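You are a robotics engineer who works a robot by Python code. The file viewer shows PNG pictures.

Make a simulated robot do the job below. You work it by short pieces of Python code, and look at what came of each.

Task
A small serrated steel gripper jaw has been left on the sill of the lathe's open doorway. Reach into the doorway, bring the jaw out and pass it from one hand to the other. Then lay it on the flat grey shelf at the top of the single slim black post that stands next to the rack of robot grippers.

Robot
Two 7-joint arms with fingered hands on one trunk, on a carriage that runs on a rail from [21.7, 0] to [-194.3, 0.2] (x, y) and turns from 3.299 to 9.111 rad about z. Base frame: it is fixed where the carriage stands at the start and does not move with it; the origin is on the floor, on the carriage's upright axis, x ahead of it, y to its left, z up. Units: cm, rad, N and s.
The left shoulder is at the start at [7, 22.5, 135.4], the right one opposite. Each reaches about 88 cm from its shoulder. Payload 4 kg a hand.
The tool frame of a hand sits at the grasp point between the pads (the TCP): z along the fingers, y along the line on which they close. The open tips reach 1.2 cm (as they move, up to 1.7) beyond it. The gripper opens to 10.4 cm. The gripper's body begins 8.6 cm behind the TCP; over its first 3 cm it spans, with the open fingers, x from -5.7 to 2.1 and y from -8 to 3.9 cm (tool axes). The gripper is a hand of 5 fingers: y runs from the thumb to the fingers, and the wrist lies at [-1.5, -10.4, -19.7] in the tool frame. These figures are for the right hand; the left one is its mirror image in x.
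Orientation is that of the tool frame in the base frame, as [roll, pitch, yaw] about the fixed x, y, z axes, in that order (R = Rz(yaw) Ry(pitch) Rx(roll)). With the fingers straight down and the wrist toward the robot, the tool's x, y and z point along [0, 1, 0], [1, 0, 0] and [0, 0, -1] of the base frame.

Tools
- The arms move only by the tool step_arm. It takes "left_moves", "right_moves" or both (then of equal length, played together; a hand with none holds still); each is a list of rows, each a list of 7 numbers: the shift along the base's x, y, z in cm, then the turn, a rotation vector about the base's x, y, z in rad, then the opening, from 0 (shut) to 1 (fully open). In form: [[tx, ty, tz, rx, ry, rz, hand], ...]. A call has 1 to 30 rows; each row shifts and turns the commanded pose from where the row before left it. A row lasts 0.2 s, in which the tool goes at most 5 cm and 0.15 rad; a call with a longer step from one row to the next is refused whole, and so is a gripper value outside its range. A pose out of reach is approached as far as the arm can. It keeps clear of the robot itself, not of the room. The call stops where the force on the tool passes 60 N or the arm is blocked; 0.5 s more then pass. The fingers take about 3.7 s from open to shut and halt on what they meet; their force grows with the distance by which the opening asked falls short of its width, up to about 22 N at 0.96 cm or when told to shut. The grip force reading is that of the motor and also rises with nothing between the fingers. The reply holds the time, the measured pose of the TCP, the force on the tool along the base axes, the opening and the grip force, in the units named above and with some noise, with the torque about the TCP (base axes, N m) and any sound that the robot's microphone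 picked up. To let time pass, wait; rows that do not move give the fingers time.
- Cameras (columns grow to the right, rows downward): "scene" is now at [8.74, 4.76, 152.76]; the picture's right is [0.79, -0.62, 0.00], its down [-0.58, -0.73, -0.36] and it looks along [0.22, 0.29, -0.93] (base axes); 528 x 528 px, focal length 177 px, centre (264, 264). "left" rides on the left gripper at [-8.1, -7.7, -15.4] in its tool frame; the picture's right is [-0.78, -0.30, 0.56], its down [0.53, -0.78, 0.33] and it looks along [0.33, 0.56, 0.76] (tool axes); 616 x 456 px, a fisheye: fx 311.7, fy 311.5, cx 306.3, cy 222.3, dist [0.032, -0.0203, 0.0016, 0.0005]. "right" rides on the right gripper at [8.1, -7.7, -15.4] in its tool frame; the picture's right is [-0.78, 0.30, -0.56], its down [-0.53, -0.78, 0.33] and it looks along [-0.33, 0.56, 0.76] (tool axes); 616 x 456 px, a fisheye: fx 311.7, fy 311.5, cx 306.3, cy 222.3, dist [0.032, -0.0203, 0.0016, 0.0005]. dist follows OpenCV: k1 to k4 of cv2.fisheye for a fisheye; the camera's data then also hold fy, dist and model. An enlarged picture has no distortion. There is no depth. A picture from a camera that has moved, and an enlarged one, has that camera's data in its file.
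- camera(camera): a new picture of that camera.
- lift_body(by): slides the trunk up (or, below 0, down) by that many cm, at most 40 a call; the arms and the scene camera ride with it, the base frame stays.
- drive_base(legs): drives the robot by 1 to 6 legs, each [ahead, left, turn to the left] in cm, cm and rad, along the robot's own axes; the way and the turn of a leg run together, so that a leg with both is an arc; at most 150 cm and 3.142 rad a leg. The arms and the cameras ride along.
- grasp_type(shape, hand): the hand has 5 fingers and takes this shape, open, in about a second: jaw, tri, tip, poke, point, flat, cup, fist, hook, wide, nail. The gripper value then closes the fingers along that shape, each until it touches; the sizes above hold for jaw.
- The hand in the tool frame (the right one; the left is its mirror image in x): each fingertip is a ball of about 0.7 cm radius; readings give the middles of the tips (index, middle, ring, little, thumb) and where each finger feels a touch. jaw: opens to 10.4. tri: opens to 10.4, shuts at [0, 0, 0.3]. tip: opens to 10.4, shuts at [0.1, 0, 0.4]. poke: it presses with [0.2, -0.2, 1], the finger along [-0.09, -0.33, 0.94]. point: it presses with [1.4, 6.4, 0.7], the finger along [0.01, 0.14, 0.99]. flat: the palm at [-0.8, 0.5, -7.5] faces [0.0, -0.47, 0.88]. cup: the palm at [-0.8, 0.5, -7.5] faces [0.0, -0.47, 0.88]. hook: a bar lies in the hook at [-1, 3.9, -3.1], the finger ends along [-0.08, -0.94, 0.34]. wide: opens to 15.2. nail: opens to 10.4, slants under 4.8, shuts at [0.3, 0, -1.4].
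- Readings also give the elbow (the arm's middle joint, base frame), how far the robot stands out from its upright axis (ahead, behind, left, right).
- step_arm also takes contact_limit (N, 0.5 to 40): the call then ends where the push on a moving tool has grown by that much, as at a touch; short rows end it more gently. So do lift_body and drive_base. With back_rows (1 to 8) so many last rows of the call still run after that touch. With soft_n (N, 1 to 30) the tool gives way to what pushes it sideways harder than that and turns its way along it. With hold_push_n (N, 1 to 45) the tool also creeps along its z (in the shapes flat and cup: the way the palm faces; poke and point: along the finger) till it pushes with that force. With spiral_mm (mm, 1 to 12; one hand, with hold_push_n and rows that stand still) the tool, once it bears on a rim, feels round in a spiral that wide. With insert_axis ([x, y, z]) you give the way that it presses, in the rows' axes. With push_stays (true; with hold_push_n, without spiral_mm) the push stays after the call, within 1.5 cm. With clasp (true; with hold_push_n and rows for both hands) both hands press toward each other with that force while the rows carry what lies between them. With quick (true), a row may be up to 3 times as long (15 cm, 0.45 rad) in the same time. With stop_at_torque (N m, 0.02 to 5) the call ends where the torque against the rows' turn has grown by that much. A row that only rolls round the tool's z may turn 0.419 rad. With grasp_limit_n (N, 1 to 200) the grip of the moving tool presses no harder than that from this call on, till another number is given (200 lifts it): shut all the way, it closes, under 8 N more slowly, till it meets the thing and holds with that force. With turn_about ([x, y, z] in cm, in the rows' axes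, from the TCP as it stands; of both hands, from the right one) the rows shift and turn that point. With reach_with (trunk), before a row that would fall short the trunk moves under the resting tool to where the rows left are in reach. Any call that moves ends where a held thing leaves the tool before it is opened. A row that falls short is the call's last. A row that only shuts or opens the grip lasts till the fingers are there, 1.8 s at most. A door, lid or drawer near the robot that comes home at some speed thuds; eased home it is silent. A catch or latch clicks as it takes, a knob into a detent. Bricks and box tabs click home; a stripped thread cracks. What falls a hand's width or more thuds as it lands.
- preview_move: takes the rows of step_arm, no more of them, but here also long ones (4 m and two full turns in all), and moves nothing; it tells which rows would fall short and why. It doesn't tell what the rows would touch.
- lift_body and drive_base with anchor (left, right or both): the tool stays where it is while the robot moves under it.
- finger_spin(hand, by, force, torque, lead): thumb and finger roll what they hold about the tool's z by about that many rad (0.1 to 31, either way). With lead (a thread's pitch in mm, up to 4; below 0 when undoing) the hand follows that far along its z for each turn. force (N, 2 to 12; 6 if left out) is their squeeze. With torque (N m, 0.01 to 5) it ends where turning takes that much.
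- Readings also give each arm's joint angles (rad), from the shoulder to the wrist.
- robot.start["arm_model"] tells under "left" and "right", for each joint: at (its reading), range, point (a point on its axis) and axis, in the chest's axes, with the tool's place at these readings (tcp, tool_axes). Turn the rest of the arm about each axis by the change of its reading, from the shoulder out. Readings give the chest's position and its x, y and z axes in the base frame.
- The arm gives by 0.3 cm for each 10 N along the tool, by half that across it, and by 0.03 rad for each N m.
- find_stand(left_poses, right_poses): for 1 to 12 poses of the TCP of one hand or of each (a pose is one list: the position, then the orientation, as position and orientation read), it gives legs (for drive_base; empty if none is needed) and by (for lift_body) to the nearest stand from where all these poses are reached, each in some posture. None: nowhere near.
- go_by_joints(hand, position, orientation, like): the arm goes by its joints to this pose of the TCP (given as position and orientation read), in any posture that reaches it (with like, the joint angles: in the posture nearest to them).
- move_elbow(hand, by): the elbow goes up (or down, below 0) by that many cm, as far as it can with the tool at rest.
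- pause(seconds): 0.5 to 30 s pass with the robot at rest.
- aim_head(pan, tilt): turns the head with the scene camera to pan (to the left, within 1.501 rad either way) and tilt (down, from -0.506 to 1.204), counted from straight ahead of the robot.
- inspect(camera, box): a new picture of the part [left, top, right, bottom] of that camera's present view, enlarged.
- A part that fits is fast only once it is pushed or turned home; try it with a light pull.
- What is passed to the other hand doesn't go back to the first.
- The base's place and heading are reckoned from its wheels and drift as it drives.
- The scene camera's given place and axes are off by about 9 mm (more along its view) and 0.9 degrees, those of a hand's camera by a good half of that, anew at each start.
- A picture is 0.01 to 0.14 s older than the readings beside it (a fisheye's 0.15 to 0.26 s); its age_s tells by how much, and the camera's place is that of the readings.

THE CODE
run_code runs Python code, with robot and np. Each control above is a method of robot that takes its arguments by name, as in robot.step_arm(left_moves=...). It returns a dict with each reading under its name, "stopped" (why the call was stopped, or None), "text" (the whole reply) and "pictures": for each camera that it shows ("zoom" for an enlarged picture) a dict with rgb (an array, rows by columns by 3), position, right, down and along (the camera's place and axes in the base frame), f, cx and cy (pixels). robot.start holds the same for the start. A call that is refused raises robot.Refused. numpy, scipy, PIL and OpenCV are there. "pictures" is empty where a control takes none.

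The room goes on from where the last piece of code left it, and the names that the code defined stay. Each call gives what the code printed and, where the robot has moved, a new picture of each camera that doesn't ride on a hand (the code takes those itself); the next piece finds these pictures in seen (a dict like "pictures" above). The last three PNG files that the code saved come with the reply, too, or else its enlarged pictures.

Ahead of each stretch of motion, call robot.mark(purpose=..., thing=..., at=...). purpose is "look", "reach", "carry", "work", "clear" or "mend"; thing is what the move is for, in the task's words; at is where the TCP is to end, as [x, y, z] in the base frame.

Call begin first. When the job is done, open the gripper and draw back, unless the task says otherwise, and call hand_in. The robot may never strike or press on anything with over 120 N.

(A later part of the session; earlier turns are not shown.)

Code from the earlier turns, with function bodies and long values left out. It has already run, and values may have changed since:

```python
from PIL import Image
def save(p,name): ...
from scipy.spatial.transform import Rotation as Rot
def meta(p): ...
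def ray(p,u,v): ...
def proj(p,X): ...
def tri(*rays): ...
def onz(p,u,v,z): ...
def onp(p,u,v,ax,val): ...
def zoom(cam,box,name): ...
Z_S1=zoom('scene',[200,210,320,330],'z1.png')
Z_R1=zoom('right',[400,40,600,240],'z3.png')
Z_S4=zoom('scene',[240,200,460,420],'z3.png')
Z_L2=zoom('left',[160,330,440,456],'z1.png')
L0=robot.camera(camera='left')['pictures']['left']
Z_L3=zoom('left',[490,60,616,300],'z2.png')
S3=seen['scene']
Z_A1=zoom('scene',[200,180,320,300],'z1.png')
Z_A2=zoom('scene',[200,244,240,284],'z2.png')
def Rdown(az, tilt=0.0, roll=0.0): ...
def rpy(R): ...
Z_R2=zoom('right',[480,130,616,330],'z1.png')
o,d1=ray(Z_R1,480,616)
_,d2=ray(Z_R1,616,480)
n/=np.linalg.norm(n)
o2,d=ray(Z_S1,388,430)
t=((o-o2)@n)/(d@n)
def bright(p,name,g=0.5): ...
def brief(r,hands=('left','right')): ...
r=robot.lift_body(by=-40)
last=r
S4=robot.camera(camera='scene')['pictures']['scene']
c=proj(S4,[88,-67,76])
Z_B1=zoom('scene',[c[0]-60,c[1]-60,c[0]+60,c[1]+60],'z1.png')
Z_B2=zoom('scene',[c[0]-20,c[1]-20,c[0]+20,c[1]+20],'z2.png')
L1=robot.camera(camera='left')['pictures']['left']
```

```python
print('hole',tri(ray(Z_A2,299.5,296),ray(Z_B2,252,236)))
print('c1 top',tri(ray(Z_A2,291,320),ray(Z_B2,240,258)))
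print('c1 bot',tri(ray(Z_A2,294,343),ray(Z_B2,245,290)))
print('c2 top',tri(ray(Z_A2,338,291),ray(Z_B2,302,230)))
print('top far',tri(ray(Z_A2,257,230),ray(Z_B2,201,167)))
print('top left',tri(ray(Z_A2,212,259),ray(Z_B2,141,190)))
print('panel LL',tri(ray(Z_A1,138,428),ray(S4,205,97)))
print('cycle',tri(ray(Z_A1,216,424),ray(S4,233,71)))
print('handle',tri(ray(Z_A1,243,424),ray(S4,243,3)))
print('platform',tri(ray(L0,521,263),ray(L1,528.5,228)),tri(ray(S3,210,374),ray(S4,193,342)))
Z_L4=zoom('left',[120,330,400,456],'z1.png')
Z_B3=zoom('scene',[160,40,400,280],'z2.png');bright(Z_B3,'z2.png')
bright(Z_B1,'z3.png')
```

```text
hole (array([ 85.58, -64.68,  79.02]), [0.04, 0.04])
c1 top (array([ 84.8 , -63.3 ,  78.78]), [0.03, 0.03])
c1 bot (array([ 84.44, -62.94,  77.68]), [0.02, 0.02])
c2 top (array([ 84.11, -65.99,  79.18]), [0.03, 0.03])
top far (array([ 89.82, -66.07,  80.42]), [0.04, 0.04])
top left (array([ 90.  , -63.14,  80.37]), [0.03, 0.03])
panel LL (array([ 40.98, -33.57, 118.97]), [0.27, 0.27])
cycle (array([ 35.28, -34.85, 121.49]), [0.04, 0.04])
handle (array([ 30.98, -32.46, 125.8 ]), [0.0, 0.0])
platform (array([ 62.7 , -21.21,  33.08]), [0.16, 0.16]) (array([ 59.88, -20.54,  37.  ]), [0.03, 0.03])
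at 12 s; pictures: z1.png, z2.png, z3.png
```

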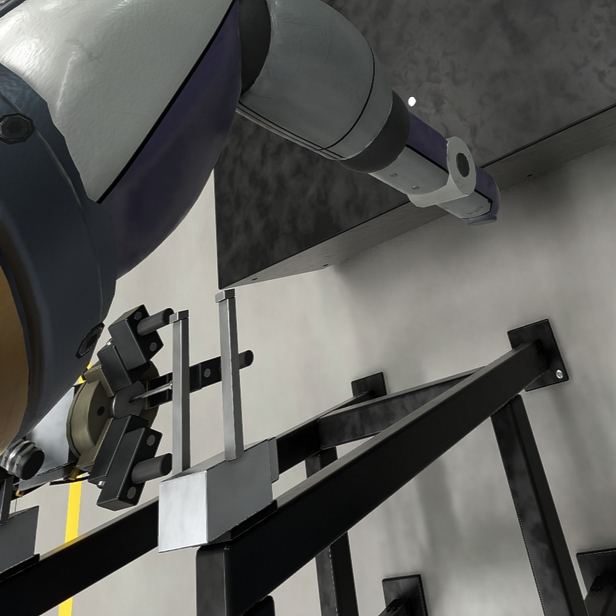

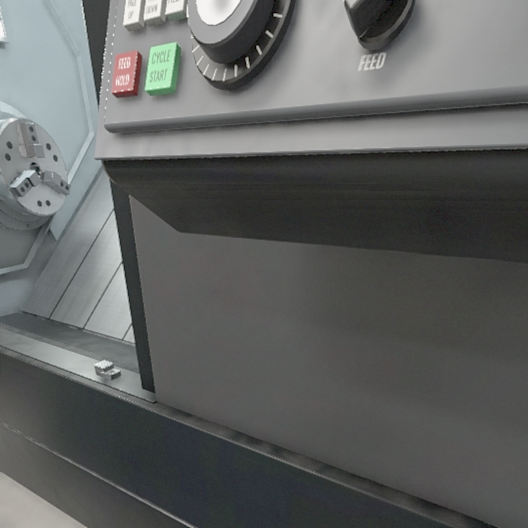

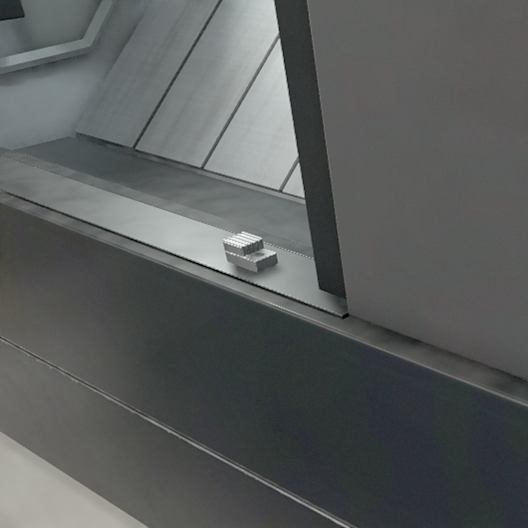

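```python
print('fork',tri(ray(Z_L2,288,285),ray(Z_L4,179,316)),tri(ray(Z_L2,325,269),ray(Z_L4,225,295)))
print('block',tri(ray(Z_L2,303,383),ray(Z_L4,160,484)),tri(ray(Z_L2,347,413),ray(Z_L4,207,543)))
print('foot',tri(ray(Z_L2,518,346),ray(Z_L4,559,374)))
for nm,uv in dict(post_in=(319,288),post_out=(345,298),sillcorner=(342,315),panelcorner=(349,316),sill_front_far=(6,190),sill_back=(313,260),sill_back2=(100,187),front_edge=(300,320)).items():
    print(nm,onz(Z_B1,*uv,77.5))
print('underside',onp(Z_B3,181,232,0,41.5),onp(Z_B3,112,180,0,41.5),onp(Z_B3,96,157,0,41.5))
AM=robot.start['arm_model']
def fk(h,q,full=False):
    m=AM[h];R=np.eye(3);t=np.zeros(3);pts=[]
    for i in range(7):
        p=np.array(m['point'][i]);a=np.array(m['axis'][i]);a=a/np.linalg.norm(a)
        pts.append(R@p+t)
        Ri=Rot.from_rotvec(a*(q[i]-m['at'][i])).as_matrix()
        t=R@(p-Ri@p)+t;R=R@Ri
    P=R@np.array(m['tcp'])+t;Rt=R@np.array(m['tool_axes']).T
    return (P,Rt,np.array(pts)) if full else (P,Rt)
print(fk('right',last['right_joint angles'],True))
print(fk('right',[0]*7,True))
```

```text
fork (array([50.8 , 62.77, 74.77]), [0.22, 0.22]) (array([50.82, 54.91, 74.54]), [0.17, 0.17])
block (array([37.86, 62.09, 77.34]), [0.11, 0.11]) (array([33.15, 56.04, 76.85]), [0.2, 0.2])
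foot (array([25.42, 56.1 ,  0.76]), [0.11, 0.11])
post_in [ 75.82 -64.46  77.5 ]
post_out [ 71.58 -64.33  77.5 ]
sillcorner [ 68.95 -61.13  77.5 ]
panelcorner [ 68.17 -61.4   77.5 ]
sill_front_far [137.31 -61.14  77.5 ]
sill_back [ 82.1  -69.64  77.5 ]
sill_back2 [127.2 -70.   77.5]
front_edge [ 71.81 -57.66  77.5 ]
underside [ 41.5  -42.74 111.65] [ 41.5  -34.83 115.84] [ 41.5  -33.6  117.22]
(array([ 38.98, -27.76, -37.2 ]), array([[-0.,  1.,  0.],
       [ 1.,  0.,  0.],
       [ 0.,  0., -1.]]), array([[  7.  , -15.5 ,   0.  ],
       [  7.  , -22.5 ,   0.  ],
       [  4.3 , -25.67,  -9.31],
       [ -0.03, -33.3 , -31.53],
       [  9.79, -32.41, -28.13],
       [ 28.51, -29.29, -17.49],
       [ 31.82, -29.28, -21.88]]))
(array([  3.48, -21.  , -88.03]), array([[ 0. ,  0.8, -0.6],
       [ 1. , -0. ,  0. ],
       [ 0. , -0.6, -0.8]]), array([[  7.  , -15.5 ,   0.  ],
       [  7.  , -22.5 ,   0.  ],
       [  6.99, -22.5 , -10.2 ],
       [  9.  , -22.5 , -34.  ],
       [  7.  , -22.5 , -44.24],
       [  7.  , -22.5 , -66.  ],
       [  7.  , -22.5 , -71.49]]))
at 12 s; pictures: none, as the robot has not moved
```

```python
robot.mark(purpose='reach',thing='serrated steel gripper jaw',at=[67.8,-12.8,58.2])
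r=robot.drive_base(legs=[[21.5,0,0],[0,0,0.35]]);brief(r);last=r
print(r['stands out'])
S5=robot.camera(camera='scene')['pictures']['scene']
c=proj(S5,[87,-64.6,79]);print(c)
Z_C1=zoom('scene',[c[0]-70,c[1]-80,c[0]+70,c[1]+60],'z1.png');bright(Z_C1,'z1.png',0.6)
Z_C2=zoom('scene',[c[0]-20,c[1]-20,c[0]+20,c[1]+20],'z2.png')
L2=robot.camera(camera='left')['pictures']['left'];save(L2,'z3.png')
```

```text
t 15.3 stopped None base [21.72, -0.08, 0.337] chest [21.71, 0.01, 95.35]
left [67.6, 24.46, 100.0] [-3.14, 0.0, 1.909] F [-0.1, 0.3, -0.2] T [-0.01, -0.02, -0.02] w 10.36 g 0.0 q [1.922, 0.529, -1.23, 1.813, 1.365, -1.808, 1.218] elb [42.52, 47.6, 106.7]
right [67.75, -13.32, 58.1] [3.141, 0.0, 1.908] F [-0.8, -0.4, -0.6] T [-0.03, -0.01, 0.0] w 10.37 g 0.0 q [-0.281, 0.316, 0.12, 2.37, 0.286, -1.442, 0.145] elb [32.66, -31.29, 63.81]
[59.1, 228.8, 90.8, 39.7]
[304.8  219.03]
at 15 s; pictures: scene, z1.png, z2.png, z3.png
```

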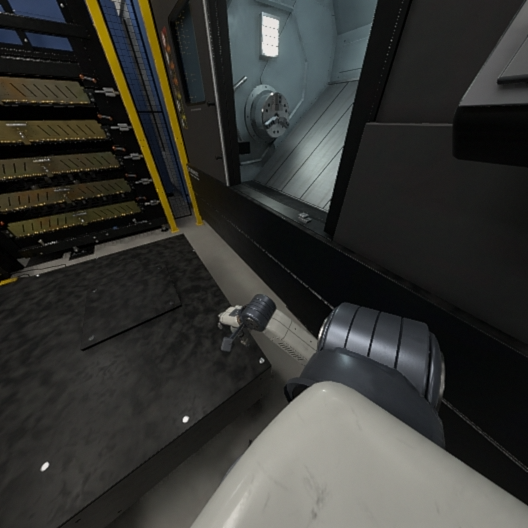

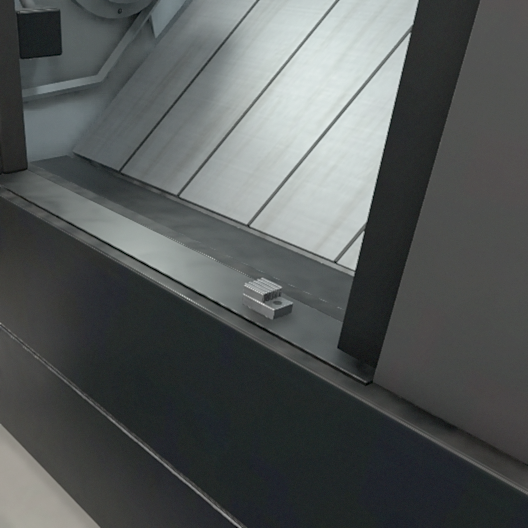

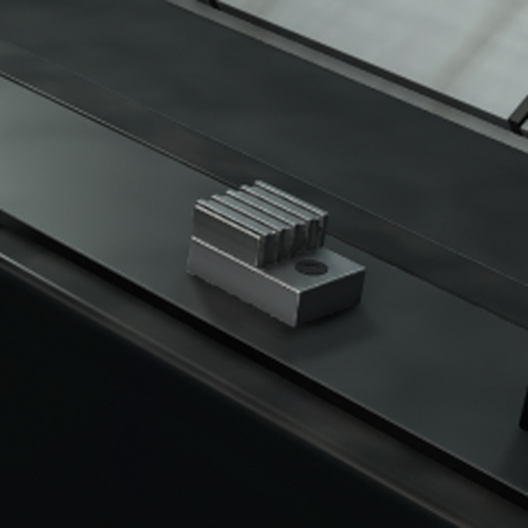

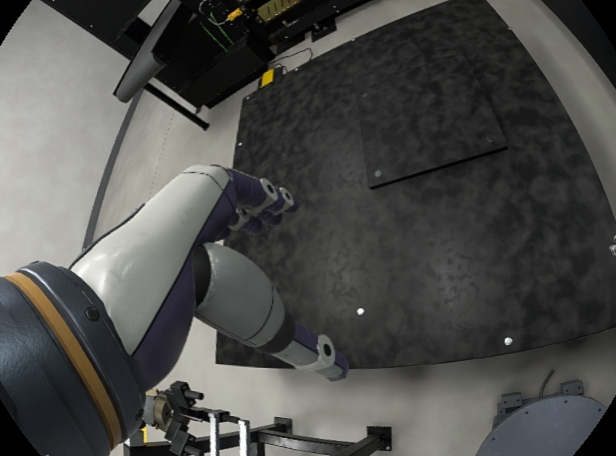

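```python
print('hole',tri(ray(Z_A2,299.5,296),ray(Z_B2,252,236),ray(Z_C2,312,267)))
zs=79.0
c1=onz(Z_C2,299,292,zs);c2=onz(Z_C2,365,267,zs);c3=onz(Z_C2,191,238,zs);hole=onz(Z_C2,312,267,zs);st=onz(Z_C2,259,270,zs)
print(c1,c2,c3,hole,st,np.linalg.norm(c1-c2),np.linalg.norm(c1-c3),np.linalg.norm(c3-st))
print(onp(Z_C2,295,326,0,c1[0]),onp(Z_C2,196,202,0,c3[0]))
print('post in',onz(Z_C1,337,348,77.5),tri(ray(Z_C1,337,348),ray(Z_B1,319,288)))
print('sillcorner',tri(ray(Z_C1,367,383),ray(Z_B1,342,315)))
print('panel corner',tri(ray(Z_C1,374,383),ray(Z_B1,349,316)), tri(ray(S5,366,123),ray(Z_B3,130,195)))
def pose(r,h): return np.array(r[h+'_position'],float),Rot.from_euler('xyz',r[h+'_orientation']).as_matrix()
from scipy.interpolate import CubicSpline
from scipy.spatial.transform import Slerp
def path(Ps,Rs,g,n=None,vmax=4.0,wmax=0.12,ease=True):
    """smooth rows through the waypoints Ps with orientations Rs; g: opening (number or list per waypoint)"""
    Ps=np.array(Ps,float);Rr=Rot.from_matrix(np.array(Rs))
    seg=[max(np.linalg.norm(Ps[i+1]-Ps[i])/vmax,(Rr[i+1]*Rr[i].inv()).magnitude()/wmax,1e-3) for i in range(len(Ps)-1)]
    T=np.r_[0,np.cumsum(seg)]
    if n is None: n=int(min(30,max(2,np.ceil(T[-1]*1.25))))
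    u=np.linspace(0,1,n+1)
    if ease: u=0.5*u+0.5*(3*u**2-2*u**3)
    t=np.clip(u*T[-1],0,T[-1])
    P=CubicSpline(T,Ps,bc_type='natural')(t);R=Slerp(T,Rr)(t)
    G=np.interp(t,T,g if np.ndim(g) else [g]*len(T))
    return [[*map(float,P[i+1]-P[i]),*map(float,(R[i+1]*R[i].inv()).as_rotvec()),float(G[i+1])] for i in range(n)]
P0,Rr0=pose(last,'right')
Rg=Rdown(-np.pi/2)
rows=path([P0,[79,-37,82],[86.5,-58,90]],[Rr0,Rdown(-0.75,0.1),Rg],0.55)
print(len(rows),np.cumsum(np.array(rows)[:,:3],0)+P0)
print(robot.preview_move(right_moves=rows)['text'])
```

```text
hole (array([ 85.17, -64.41,  79.44]), [0.02, 0.22, 0.22])
[ 84.94 -63.73  79.  ] [ 84.98 -67.1   79.  ] [ 90.31 -63.63  79.  ] [ 86.07 -65.54  79.  ] [ 87.   -63.81  79.  ] 3.3636374835070417 5.363122011833561 3.3156450594057456
[ 84.94 -63.82  77.66] [ 90.31 -63.64  80.39]
post in [ 75.74 -65.04  77.5 ] (array([ 74.83, -63.65,  78.23]), [0.14, 0.14])
sillcorner (array([ 67.93, -60.26,  78.33]), [0.15, 0.15])
panel corner (array([ 67.57, -60.94,  78.15]), [0.26, 0.26]) (array([ 68.18, -61.32, 114.16]), [0.97, 0.97])
20 [[ 68.34 -14.45  59.49]
 [ 69.06 -15.86  61.21]
 [ 69.9  -17.5   63.2 ]
 [ 70.85 -19.36  65.43]
 [ 71.89 -21.41  67.81]
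 [ 72.99 -23.64  70.3 ]
 [ 74.14 -26.02  72.82]
 [ 75.33 -28.54  75.31]
 [ 76.52 -31.17  77.67]
 [ 77.71 -33.9   79.86]
 [ 78.88 -36.7   81.81]
 [ 80.   -39.54  83.47]
 [ 81.08 -42.38  84.87]
 [ 82.09 -45.17  86.05]
 [ 83.05 -47.86  87.03]
 [ 83.92 -50.39  87.85]
 [ 84.72 -52.71  88.54]
 [ 85.42 -54.79  89.13]
 [ 86.02 -56.56  89.61]
 [ 86.5  -58.    90.  ]]
every row is in reach
right fingertips at the last pose, as now bent (base frame): [[87.1, -63.9, 89.7], [85.4, -64.0, 89.6], [83.7, -64.0, 90.0], [82.2, -63.8, 91.9], [86.5, -52.2, 89.8]]
at 15 s; pictures: scene
```

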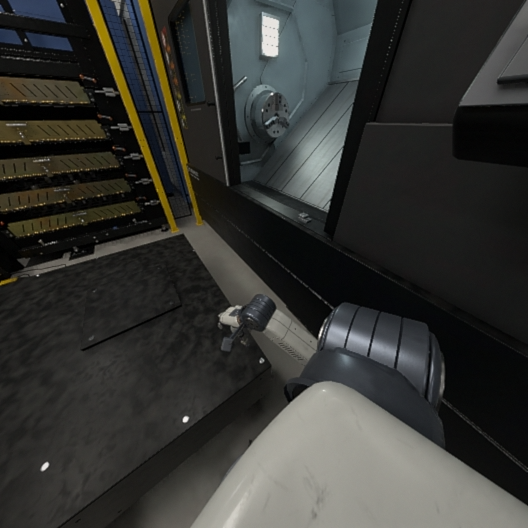

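```python
robot.mark(purpose='reach',thing='serrated steel gripper jaw',at=[86.5,-58,90])
r=robot.grasp_type(shape='tri',hand='right');print(r['right_fingertips'])
r=robot.grasp_type(shape='tip',hand='left');print(r['left_fingertips']);last=r;brief(r)
R1=robot.camera(camera='right')['pictures']['right'];save(R1,'z1.png')
L3=robot.camera(camera='left')['pictures']['left'];save(L3,'z2.png')
Z=zoom('scene',[205,285,285,365],'z3.png')
```

```text
[[0.82, 5.78, 0.28], [-0.91, 5.94, 0.43], [-2.5, -0.72, -5.05], [-3.76, -0.91, -5.58], [0.07, -5.93, 0.14]]
[[0.05, 5.83, 0.12], [0.89, -0.41, -4.59], [2.47, -0.75, -5.13], [3.69, -0.91, -5.6], [0.09, -5.83, 0.18]]
t 17.1 stopped None base [21.71, -0.09, 0.337] chest [21.7, 0.02, 95.35]
left [67.59, 24.5, 99.99] [-3.14, -0.001, 1.91] F [-0.9, 0.4, 0.1] T [0.0, -0.02, 0.0] w 9.77 g 0.1 q [1.923, 0.529, -1.23, 1.813, 1.365, -1.81, 1.218] elb [42.52, 47.6, 106.7]
right [67.75, -13.29, 58.1] [3.141, 0.0, 1.908] F [1.1, 0.0, -0.1] T [0.01, 0.01, 0.0] w 10.22 g 0.0 q [-0.281, 0.316, 0.12, 2.37, 0.288, -1.442, 0.145] elb [32.66, -31.29, 63.81]
at 19 s; pictures: scene, z1.png, z2.png, z3.png
```

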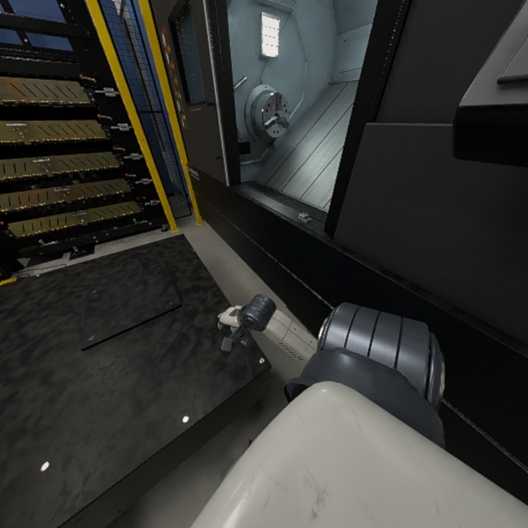

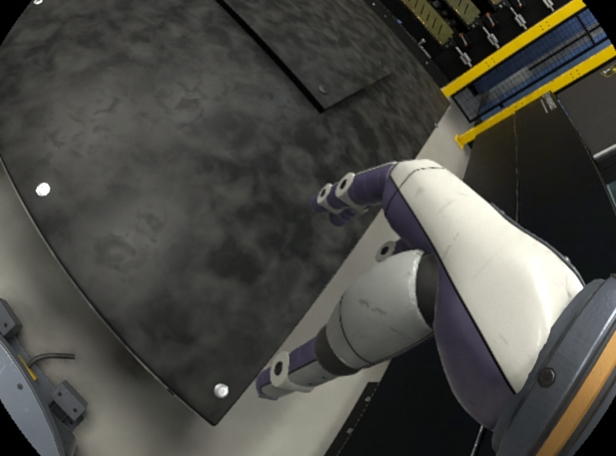

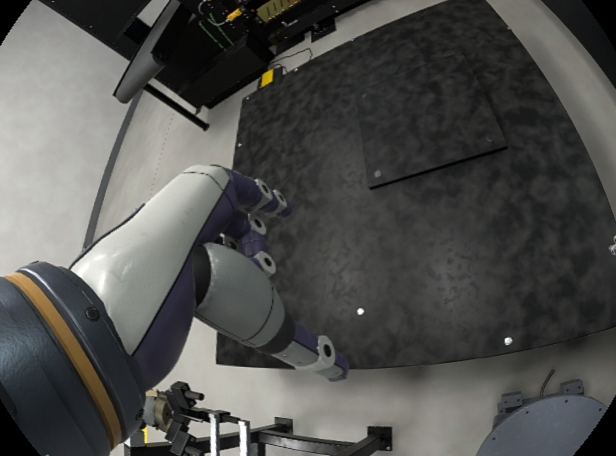

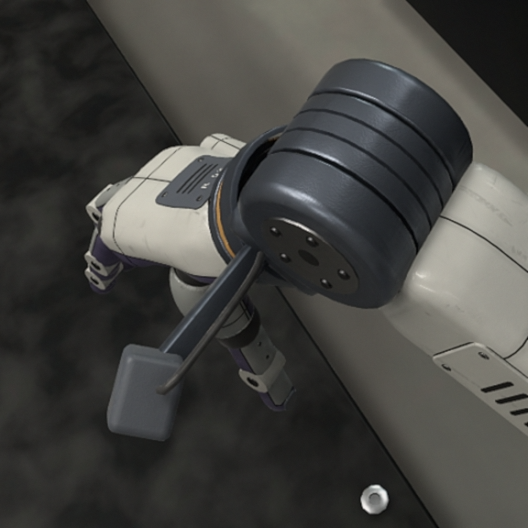

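```python
P0,Rr0=pose(last,'right')
Rg=Rdown(-np.pi/2,0,0.17);print(Rg)
rows=path([P0,[79,-36,81],[86,-57,89]],[Rr0,Rdown(-0.75,0.1,0.1),Rg],[1,0.6,0.55])
print(robot.preview_move(right_moves=rows)['text'])
robot.mark(purpose='reach',thing='serrated steel gripper jaw',at=[86,-57,89])
r=robot.step_arm(right_moves=rows);brief(r);last=r;print(r['right_fingertips'])
import time
time.sleep(0.5)
R2=robot.camera(camera='right')['pictures']['right'];save(R2,'z1.png')
c=proj(R2,[87.2,-65,79]);print(c)
Z_R3=zoom('right',[c[0]-60,c[1]-60,c[0]+60,c[1]+60],'z2.png')
```

```text
[[ 0.99  0.    0.17]
 [ 0.   -1.    0.  ]
 [ 0.17  0.   -0.99]]
every row is in reach
right fingertips at the last pose, as now bent (base frame): [[86.8, -62.9, 88.9], [85.1, -63.0, 88.5], [82.6, -56.4, 94.0], [81.4, -56.3, 94.5], [86.0, -51.1, 88.8]]
t 25.7 stopped None base [21.71, -0.09, 0.337] chest [21.74, -0.02, 95.46]
left [67.6, 24.49, 99.98] [-3.14, -0.001, 1.91] F [-1.0, 0.3, 0.4] T [0.01, 0.0, 0.0] w 9.77 g 0.1 q [1.922, 0.529, -1.232, 1.815, 1.363, -1.808, 1.218] elb [42.52, 47.6, 106.7]
right [85.84, -57.03, 89.06] [-3.137, -0.164, 0.002] F [0.2, -0.1, 0.7] T [0.01, 0.02, -0.01] w 5.78 g 0.0 q [0.866, 1.337, -0.225, 1.314, 0.494, -1.95, 1.384] elb [54.37, -47.59, 91.22]
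right joints allow a turn about the tool's z of [0.175, -0.175]
[[0.84, 3.62, 0.41], [-0.92, 3.64, 0.38], [-2.49, -0.69, -5.5], [-3.61, -0.81, -6.26], [0.01, -3.71, 0.26]]
[277.57 230.04]
at 28 s; pictures: scene, z1.png, z2.png
```

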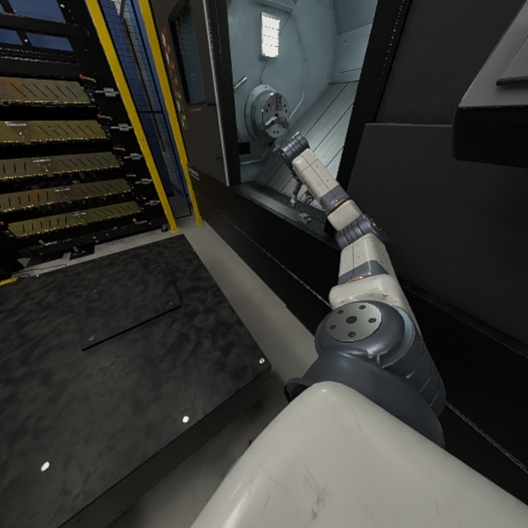

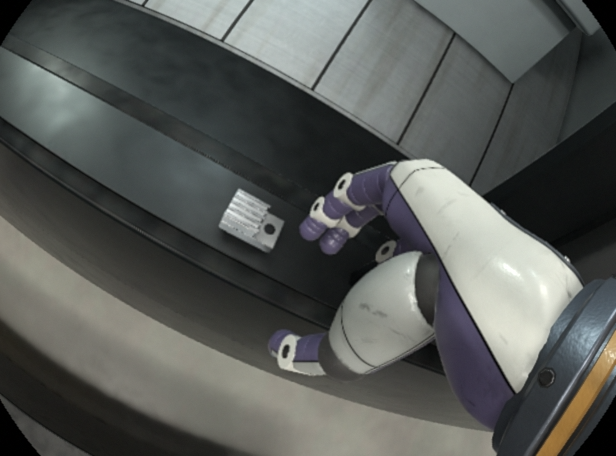

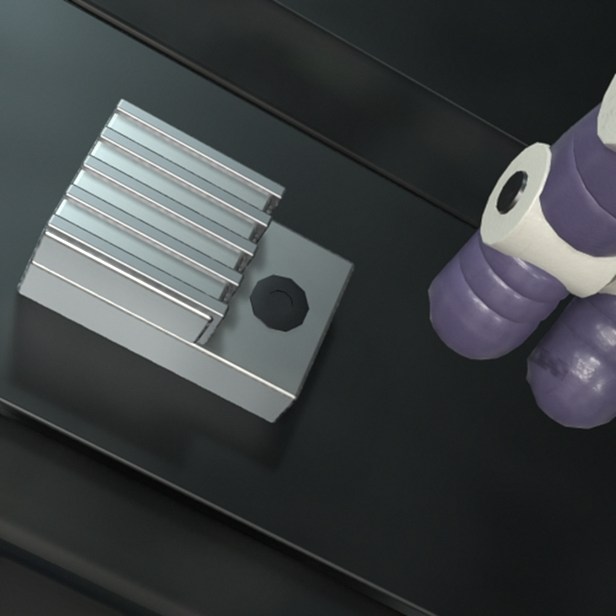

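```python
print('hole',tri(ray(Z_R3,279,302),ray(Z_C2,312,267)))
for zs in [78.5,79,79.5,80]:
    c1=onz(Z_R3,296,397,zs);c2=onz(Z_R3,355,264,zs);c3=onz(Z_R3,31,261,zs);hole=onz(Z_R3,279,302,zs);st=onz(Z_R3,197,344,zs)
    print(zs,c1,c2,c3,hole,st,np.linalg.norm(c1-c2),np.linalg.norm(c1-c3),np.linalg.norm(c3-st),np.arctan2(*(c3-c1)[[1,0]]))
P,R=pose(last,'right')
tips=P+np.array(last['right_fingertips'])@R.T
print(tips,[proj(Z_R3,t) for t in tips[:2]],proj(R2,tips[4]))
c=proj(seen['scene'],[86,-60,85])
Z_D1=zoom('scene',[c[0]-35,c[1]-35,c[0]+35,c[1]+35],'z1.png');bright(Z_D1,'z1.png',0.7)
print([proj(Z_D1,t) for t in tips])
Z_R4=zoom('right',[250,300,330,380],'z2.png');print(proj(Z_R4,tips[4]))
st1=last
```

```text
hole (array([ 87.36, -66.03,  77.98]), [0.79, 0.79])
78.5 [ 86.77 -63.22  78.5 ] [ 86.75 -66.62  78.5 ] [ 92.5  -63.17  78.5 ] [ 87.87 -64.94  78.5 ] [ 88.98 -63.24  78.5 ] 3.405711032178127 5.726627878521842 3.5157661255925454 0.007870750513446899
79 [ 86.86 -62.96  79.  ] [ 86.84 -66.3   79.  ] [ 92.48 -62.91  79.  ] [ 87.94 -64.65  79.  ] [ 89.03 -62.98  79.  ] 3.3428053980411057 5.62085344411988 3.45082770435885 0.007870750513446921
79.5 [ 86.94 -62.7   79.5 ] [ 86.93 -65.98  79.5 ] [ 92.46 -62.66  79.5 ] [ 88.   -64.36  79.5 ] [ 89.07 -62.73  79.5 ] 3.279899763904077 5.515079009717933 3.3858892831251537 0.007870750513448214
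80 [ 87.03 -62.44  80.  ] [ 87.01 -65.66  80.  ] [ 92.44 -62.4   80.  ] [ 88.07 -64.08  80.  ] [ 89.12 -62.47  80.  ] 3.2169941297670697 5.409304575315971 3.320950861891444 0.00787075051344695
[[ 86.75 -60.65  88.78]
 [ 85.   -60.67  88.52]
 [ 82.48 -56.37  94.08]
 [ 81.25 -56.26  94.65]
 [ 85.88 -53.32  88.82]] [array([483.61, 291.81]), array([583.25, 357.24])] [286.41 335.86]
[array([279.48, 193.52]), array([301.12, 207.35]), array([292.49, 132.77]), array([310.07, 128.3 ]), array([192.8 , 226.22])]
[289.96 257.28]
at 30 s; pictures: z1.png, z2.png
```

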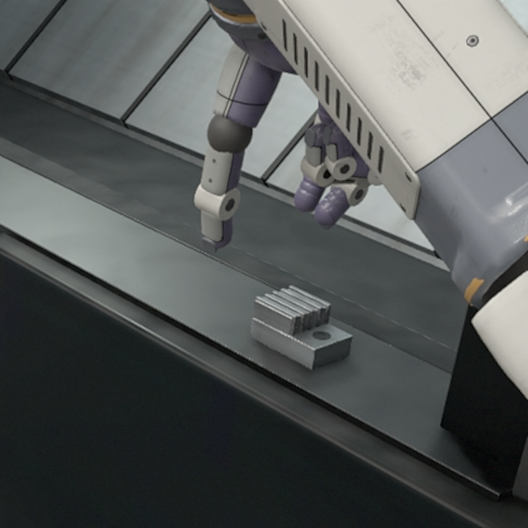

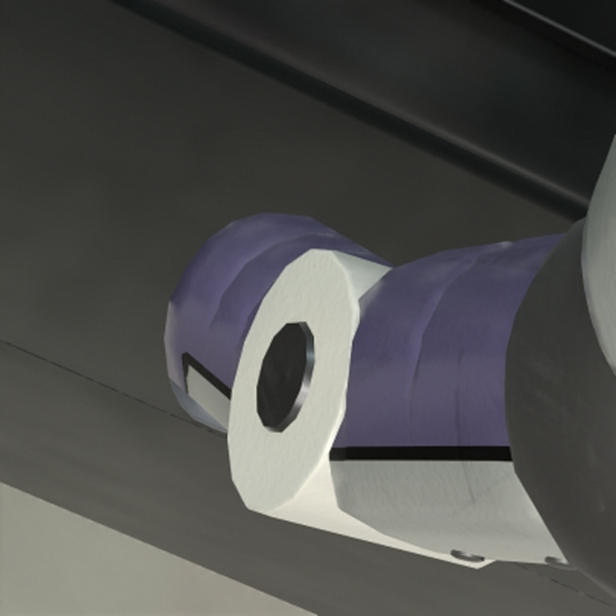

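```python
X,e=tri(ray(Z_R3,279+5,302-17),ray(Z_D1,322-26,335-7));print(X,e)
for nm,a,b in [('c1',(296,397),(314,349)),('c2',(355,264),(352,335)),('c3',(31,261),(251,319)),('b1',(274,423),(312,369)),('t',(121,99),(291,286))]:
    print(nm,tri(ray(Z_R3,a[0]+5,a[1]-17),ray(Z_D1,b[0]-26,b[1]-7)))
P0,R0_=pose(last,'right')
rows=path([P0,[87.6,-62.5,86.8],[88.2,-64.9,83.5]],[R0_,Rg,Rg],0.55,vmax=2.5)
print(len(rows));print(robot.preview_move(right_moves=rows+[[0.3,0,-5,0,0,0,0.55]])['text'])
```

```text
[ 87.96 -65.17  78.83] [0.01, 0.01]
c1 (array([ 86.88, -63.43,  78.81]), [0.01, 0.01])
c2 (array([ 86.88, -66.81,  78.83]), [0.03, 0.03])
c3 (array([ 92.59, -63.43,  78.64]), [0.04, 0.04])
b1 (array([ 86.83, -63.42,  77.44]), [0.03, 0.03])
t (array([ 92.61, -66.76,  80.06]), [0.02, 0.02])
6
every row is in reach
right fingertips at the last pose, as now bent (base frame): [[89.5, -68.6, 78.2], [87.8, -68.6, 77.9], [85.2, -64.3, 83.4], [84.0, -64.2, 83.9], [88.7, -61.3, 78.2]]
at 32 s; pictures: scene
```

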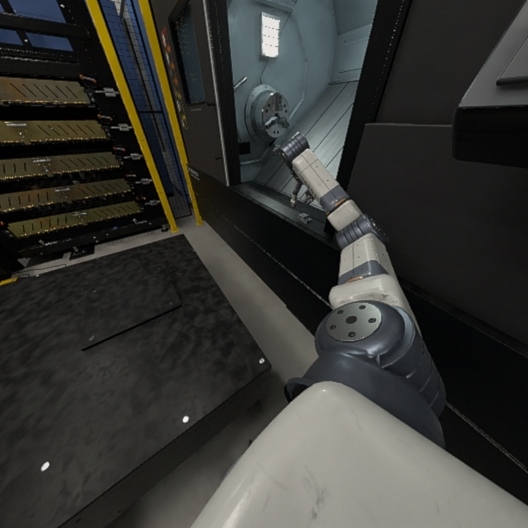

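```python
rows=path([P0,[87.7,-62.7,86.3],[88.45,-65.1,82.2]],[R0_,Rg,Rg],0.55,vmax=2.5)
robot.mark(purpose='reach',thing='serrated steel gripper jaw',at=[88.45,-65.1,78.7])
r=robot.step_arm(right_moves=rows);brief(r,['right']);last=r;print(r['right_fingertips'])
time.sleep(0.4)
R3=robot.camera(camera='right')['pictures']['right'];save(R3,'z1.png')
Z_R5=zoom('right',[205,195,375,365],'z2.png')
c=proj(S5,[86,-64,81])
Z_D2=zoom('scene',[c[0]-25,c[1]-25,c[0]+25,c[1]+25],'z3.png');bright(Z_D2,'z3.png',0.7)
P,R=pose(last,'right')
tips=P+np.array(last['right_fingertips'])@R.T
print(tips,[proj(Z_R5,t) for t in tips],[proj(Z_D2,t) for t in tips])
print(proj(Z_R5,X),proj(Z_D2,X),Z_R5['f'],Z_R3['f'],Z_D2['f'])
```

```text
t 34.5 stopped None base [21.71, -0.09, 0.337] chest [21.73, -0.01, 95.46]
right [88.6, -65.12, 82.14] [3.139, -0.172, -0.005] F [0.2, -0.3, -0.5] T [0.01, 0.0, 0.02] w 5.78 g 0.1 q [0.836, 1.29, -0.237, 0.986, 0.438, -1.628, 1.295] elb [54.98, -46.98, 90.45]
right joints allow a turn about the tool's z of [0.524, -1.92]
[[0.84, 3.62, 0.41], [-0.92, 3.64, 0.38], [-2.49, -0.69, -5.5], [-3.61, -0.81, -6.26], [0.01, -3.71, 0.26]]
[[ 89.48 -68.75  81.89]
 [ 87.74 -68.76  81.62]
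 [ 85.21 -64.4   87.13]
 [ 83.98 -64.27  87.69]
 [ 88.67 -61.41  81.88]] [array([380.73, 114.29]), array([447.13, 157.64]), array([698.76, 337.26]), array([792.27, 372.21]), array([295.8 , 488.45])] [array([287.14, 196.22]), array([314.4 , 214.73]), array([308.37, 133.44]), array([330.68, 130.13]), array([181.94, 241.78])]
[332.91 340.83] [245.05 290.42] 1026.7 1540.5 1868.5
at 37 s; pictures: scene, z1.png, z2.png, z3.png
```

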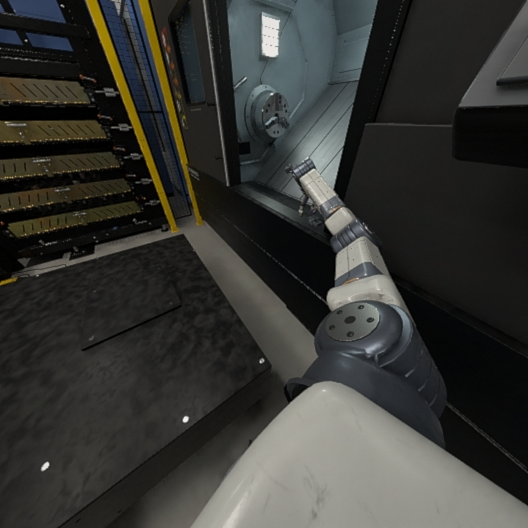

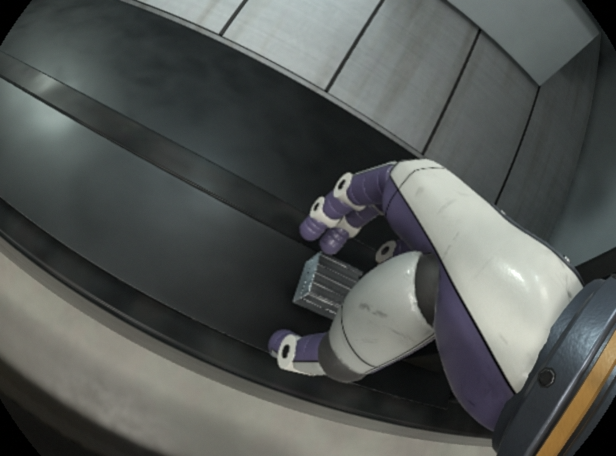

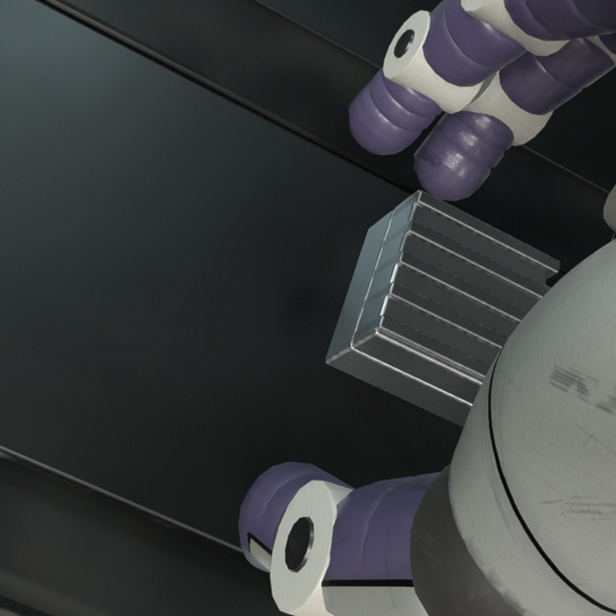

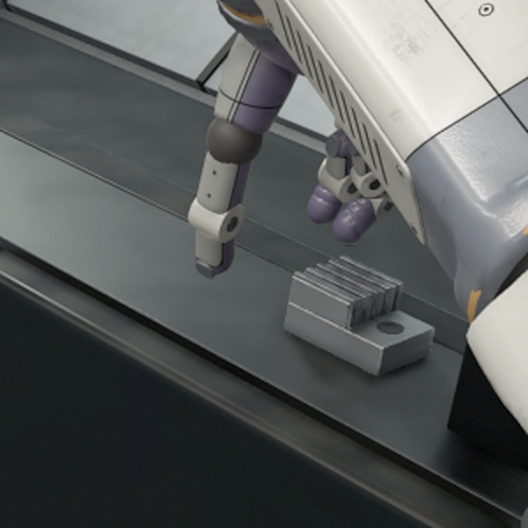

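```python
for nm,a,b in [('c3',(351,347),(288,302)),('b3',(326,362),(284,329)),('t',(420,192),(343,257))]:
    print(nm,tri(ray(Z_R5,a[0]+3,a[1]-12),ray(Z_D2,b[0]-36,b[1]-10)))
for nm,b in [('c1',(381,348)),('c2',(434,329)),('hole',(390,327))]:
    print(nm,onz(Z_D2,b[0]-36,b[1]-10,78.8))
print('post',onz(Z_D2,447-36,425-10,77.4),onz(Z_D1,442-26,425-7,77.4))
print('sill back edge',onz(Z_R5,48+3,0-12,77.4),onz(Z_R5,400+3,188-12,77.4),'front',onz(Z_R5,3,447-12,77.4))
print(last['text'])
Z_R6=zoom('right',[205,195,375,365],'z2.png')
Z_D3=zoom('scene',[c[0]-25,c[1]-25,c[0]+25,c[1]+25],'z3.png');bright(Z_D3,'z3.png',0.7)
bright(R3,'z1.png',0.5)
```

```text
c3 (array([ 87.63, -65.39,  78.87]), [0.09, 0.09])
b3 (array([ 87.63, -65.38,  77.53]), [0.07, 0.07])
t (array([ 87.69, -68.74,  80.18]), [0.14, 0.14])
c1 [ 82.15 -65.45  78.8 ]
c2 [ 82.06 -68.74  78.8 ]
hole [ 83.32 -67.28  78.8 ]
post [ 77.44 -64.75  77.4 ] [ 77.31 -64.75  77.4 ]
sill back edge [ 96.8  -70.52  77.4 ] [ 87.17 -70.44  77.4 ] front [ 93.12 -61.21  77.4 ]
time: 34.5
left_position: [67.59, 24.51, 99.99]
left_orientation: [-3.14, 0.0, 1.91]
left_contact_force: [-0.2, 0.1, -0.1]
left_ft_torque: [-0.03, -0.01, -0.01]
left_gripper_width: 9.77
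left_grip_force: 0.0
left_shape: tip
left_fingertips: [[0.05, 5.83, 0.12], [0.87, -0.47, -4.7], [2.55, -0.64, -5.47], [3.73, -0.79, -6.25], [-0.05, -5.98, 0.18]]
left_joint angles: [1.922, 0.531, -1.232, 1.815, 1.363, -1.808, 1.218]
left_elbow: [42.52, 47.6, 106.7]
right_position: [88.6, -65.12, 82.14]
right_orientation: [3.139, -0.172, -0.005]
right_contact_force: [0.2, -0.3, -0.5]
right_ft_torque: [0.01, 0.0, 0.02]
right_gripper_width: 5.78
right_grip_force: 0.1
right_shape: tri
right_fingertips: [[0.84, 3.62, 0.41], [-0.92, 3.64, 0.38], [-2.49, -0.69, -5.5], [-3.61, -0.81, -6.26], [0.01, -3.71, 0.26]]
right_joint angles: [0.836, 1.29, -0.237, 0.986, 0.438, -1.628, 1.295]
right_elbow: [54.98, -46.98, 90.45]
right joints allow a turn about the tool's z of: [0.524, -1.92]
trunk travel left (down, up): [-44.9, 49.1]
robot x, y, heading: [21.71, -0.09, 0.337]
stands out: [58.2, 228.7, 90.8, 89.7]
chest position: [21.73, -0.01, 95.46]
chest axes: [[0.9438, 0.3307, 0.0], [-0.3307, 0.9438, -0.0001], [-0.0001, 0.0001, 1.0]]
head pan, tilt: [-0.949, 0.698]
at 39 s; pictures: z2.png, z3.png, z1.png
```

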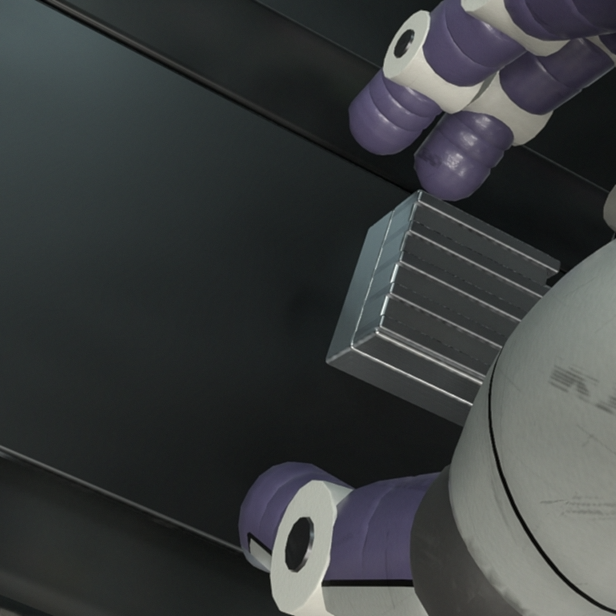

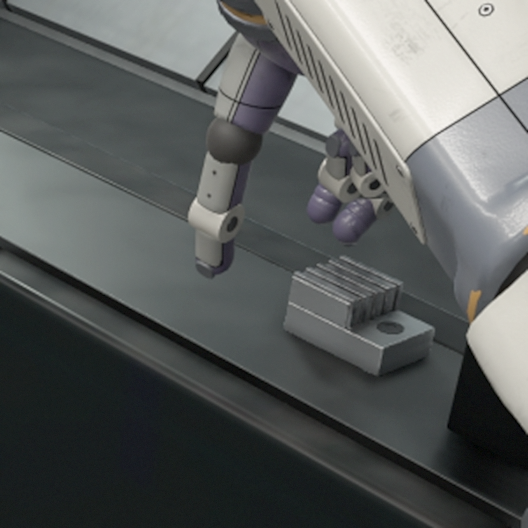

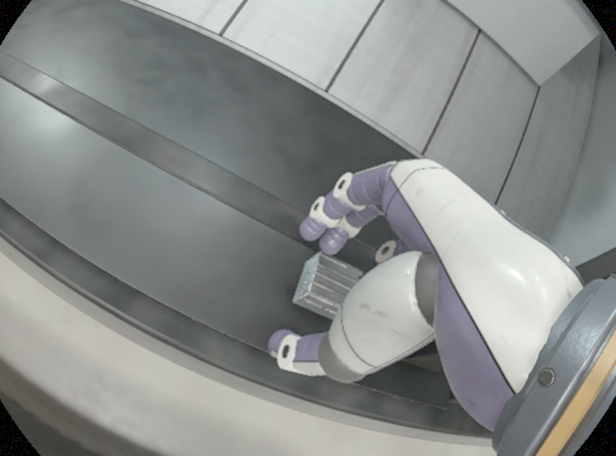

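```python
Z_R7=zoom('right',[380,330,500,450],'z1.png');bright(Z_R7,'z1.png',0.4)
bright(R2,'z2.png',0.4)
c=proj(S5,[80,-62,88])
Z_D4=zoom('scene',[c[0]-55,c[1]-55,c[0]+55,c[1]+55],'z3.png');bright(Z_D4,'z3.png',0.5)
```

```text
at 42 s; pictures: z1.png, z2.png, z3.png
```

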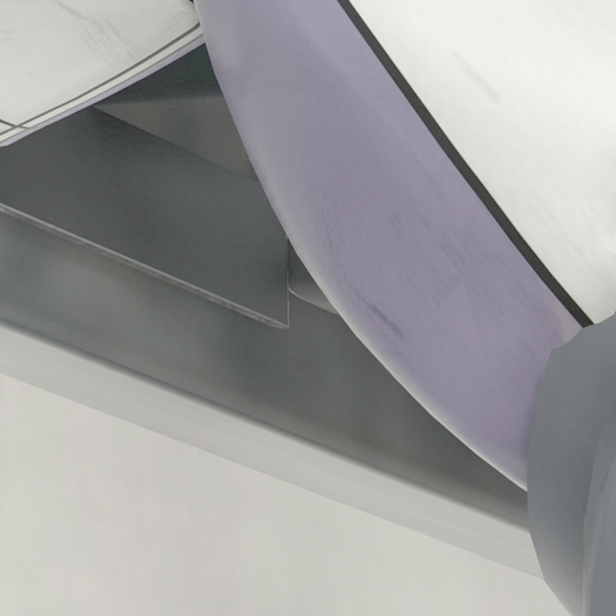

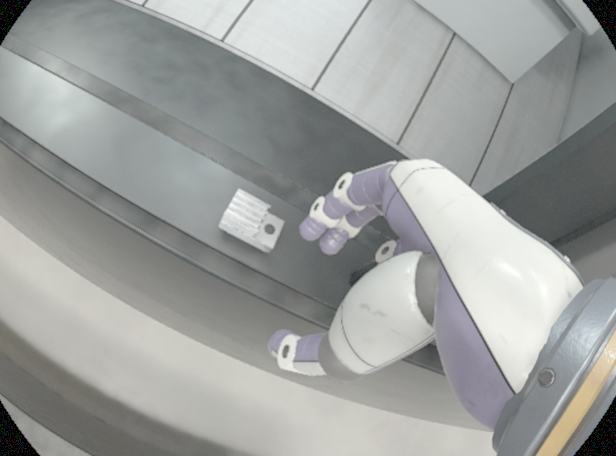

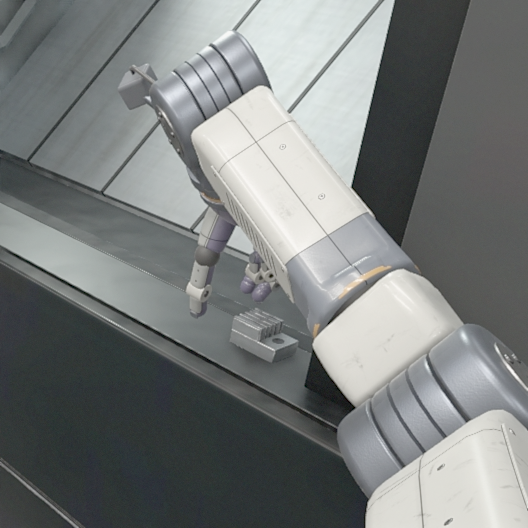

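```python
print('post corner',onz(Z_R7,89+4,106-14,77.4),tri(ray(Z_R7,89+4,106-14),ray(Z_D2,447-36,425-10)))
print('post R2',onz(R2,349,283-3,77.4),onz(R2,353,273-3,77.4))
print('post edge up',onp(R2,478,190-3,0,77.4),onp(R2,615,91-3,0,77.4))
print('post edge scene',onp(Z_D4,395-16,0-4,1,-66),onp(Z_D4,353-16,200-4,1,-66))
P0,R0_=pose(last,'right')
Rg=Rdown(-np.pi/2,0,-0.07)
rows=path([P0,[85.6,-66.2,82.2],[83.75,-67.08,81.6]],[R0_,Rdown(-np.pi/2,0,-0.03),Rg],0.52,n=7)
print(robot.preview_move(right_moves=rows+[[0,0,-3,0,0,0,0.52]])['text'])
```

```text
post corner [ 76.63 -64.54  77.4 ] (array([ 77.04, -64.32,  77.78]), [0.1, 0.1])
post R2 [ 77.39 -64.59  77.4 ] [ 77.23 -65.98  77.4 ]
post edge up [ 77.4  -66.84  95.08] [ 77.4  -66.94 107.62]
post edge scene [ 78.04 -66.   107.66] [ 77.65 -66.    93.86]
every row is in reach
right fingertips at the last pose, as now bent (base frame): [[84.5, -70.7, 78.2], [82.8, -70.8, 78.3], [81.6, -66.5, 84.3], [80.6, -66.4, 85.1], [83.7, -63.4, 78.3]]
at 45 s; pictures: scene
```

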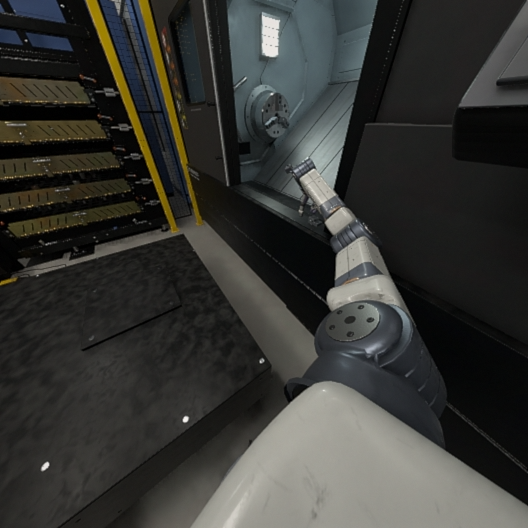

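```python
robot.mark(purpose='reach',thing='serrated steel gripper jaw',at=[83.75,-67.08,78.6])
r=robot.step_arm(right_moves=rows,contact_limit=5);brief(r,['right']);last=r;print(r['right_fingertips'])
time.sleep(0.4)
Z_R5=zoom('right',[205,195,375,365],'z2.png');bright(Z_R5,'z2.png',0.7)
c=proj(S5,[83,-65,80])
Z_D2=zoom('scene',[c[0]-25,c[1]-25,c[0]+25,c[1]+25],'z3.png');bright(Z_D2,'z3.png',0.7)
P,R=pose(last,'right')
tips=P+np.array(last['right_fingertips'])@R.T
print(tips,[proj(Z_D2,t) for t in tips])
for X in ([87.63,-65.39,78.85],[87.69,-68.74,80.18]): print(proj(Z_R5,X)+[-3,12],proj(Z_D2,X)+[36,10])
```

```text
t 47.7 stopped None base [21.71, -0.09, 0.337] chest [21.72, -0.02, 95.46]
right [83.8, -67.25, 81.61] [3.14, 0.06, 0.004] F [0.1, -0.1, 0.3] T [0.0, -0.01, -0.02] w 5.34 g 0.1 q [0.908, 1.309, -0.311, 0.906, 0.393, -1.742, 1.101] elb [54.77, -47.06, 91.22]
right joints allow a turn about the tool's z of [0.524, -1.571]
[[0.81, 3.4, 0.36], [-0.93, 3.33, 0.45], [-2.49, -0.69, -5.5], [-3.61, -0.81, -6.26], [0.02, -3.51, 0.33]]
[[ 84.6  -70.65  81.21]
 [ 82.86 -70.58  81.22]
 [ 81.64 -66.56  87.25]
 [ 80.57 -66.44  88.07]
 [ 83.79 -63.74  81.27]] [array([330.78, 205.48]), array([360.06, 219.18]), array([347.16, 114.59]), array([369.98, 103.54]), array([235.75, 249.79])]
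[ 89.42 304.99] [226.43 269.76]
[195.91 134.7 ] [282.2  223.51]
at 50 s; pictures: scene, z2.png, z3.png
```

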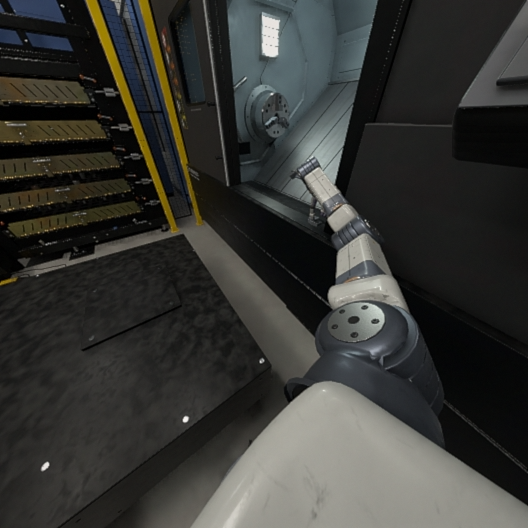

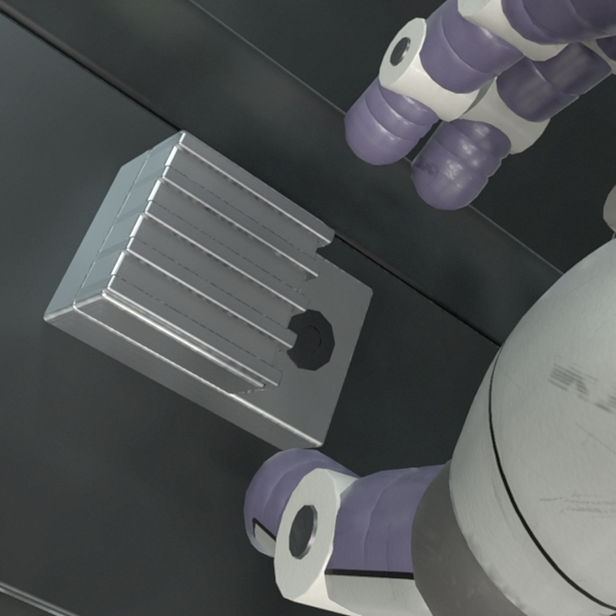

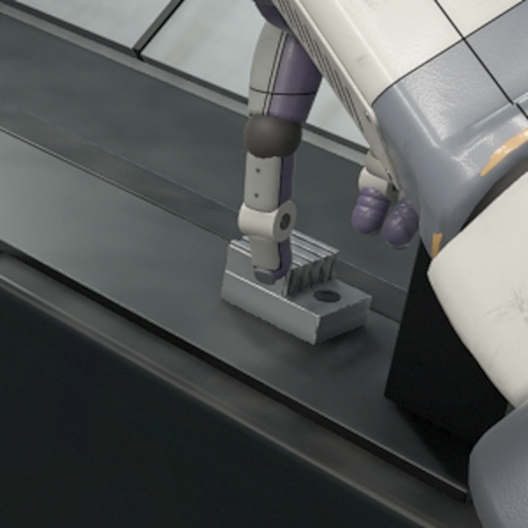

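```python
pts={}
for nm,a,b in [('c1',(321,443),(319,318)),('c2',(373,291),(372,297)),('c3',(74,305),(226,270)),('hole',(308,340),(327,296))]:
    pts[nm],e=tri(ray(Z_R5,a[0]+3,a[1]-12),ray(Z_D2,b[0]-37,b[1]-9));print(nm,pts[nm],e)
yc=(pts['c1'][1]+pts['c2'][1])/2;xe=(pts['c1'][0]+pts['c2'][0])/2
P0,R0_=pose(last,'right')
tgt=np.array([xe+1.65,yc-0.05,78.55]);print(tgt)
assert np.linalg.norm((tgt-P0)[:2])<0.8
rows=path([P0,tgt],[R0_,R0_],[0.52,0.47],n=6)
r=robot.step_arm(right_moves=rows,contact_limit=3);brief(r,['right']);last=r;print(r['right_fingertips'])
time.sleep(0.4)
Z_R5=zoom('right',[185,175,375,365],'z2.png');bright(Z_R5,'z2.png',0.7)
Z_D2=zoom('scene',[c[0]-25,c[1]-25,c[0]+25,c[1]+25],'z3.png');bright(Z_D2,'z3.png',0.7)
```

```text
c1 [ 82.04 -65.36  78.74] [0.01, 0.01]
c2 [ 82.06 -68.81  78.76] [0.02, 0.02]
c3 [ 87.78 -65.37  78.7 ] [0.08, 0.08]
hole [ 83.17 -67.05  78.83] [0.02, 0.02]
[ 83.7  -67.13  78.55]
t 54.1 stopped stopped in row 6 (right hand): the force on the tool changed by as much as was asked; the commanded pose now lies on the row's line, as far along as the tool got base [21.71, -0.09, 0.337] chest [21.73, -0.01, 95.46]
right [83.64, -66.9, 78.8] [3.138, 0.06, 0.004] F [-0.5, -0.7, 0.5] T [-0.04, -0.03, 0.01] w 4.92 g 0.1 q [0.754, 1.328, -0.269, 0.942, 0.471, -1.702, 1.173] elb [53.73, -47.64, 90.41]
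right_touch [[1.3, 3.22, 1.19], None, None, None, None]
right joints allow a turn about the tool's z of [0.524, -0.349]
stopped in row 6 (right hand) the force on the tool changed by as much as was asked; the commanded pose now lies on the row's line, as far along as the tool got
[[0.9, 3.11, 0.32], [-0.88, 3.23, 0.44], [-2.49, -0.69, -5.5], [-3.61, -0.81, -6.26], [0.01, -3.24, 0.34]]
at 56 s; pictures: scene, z2.png, z3.png
```

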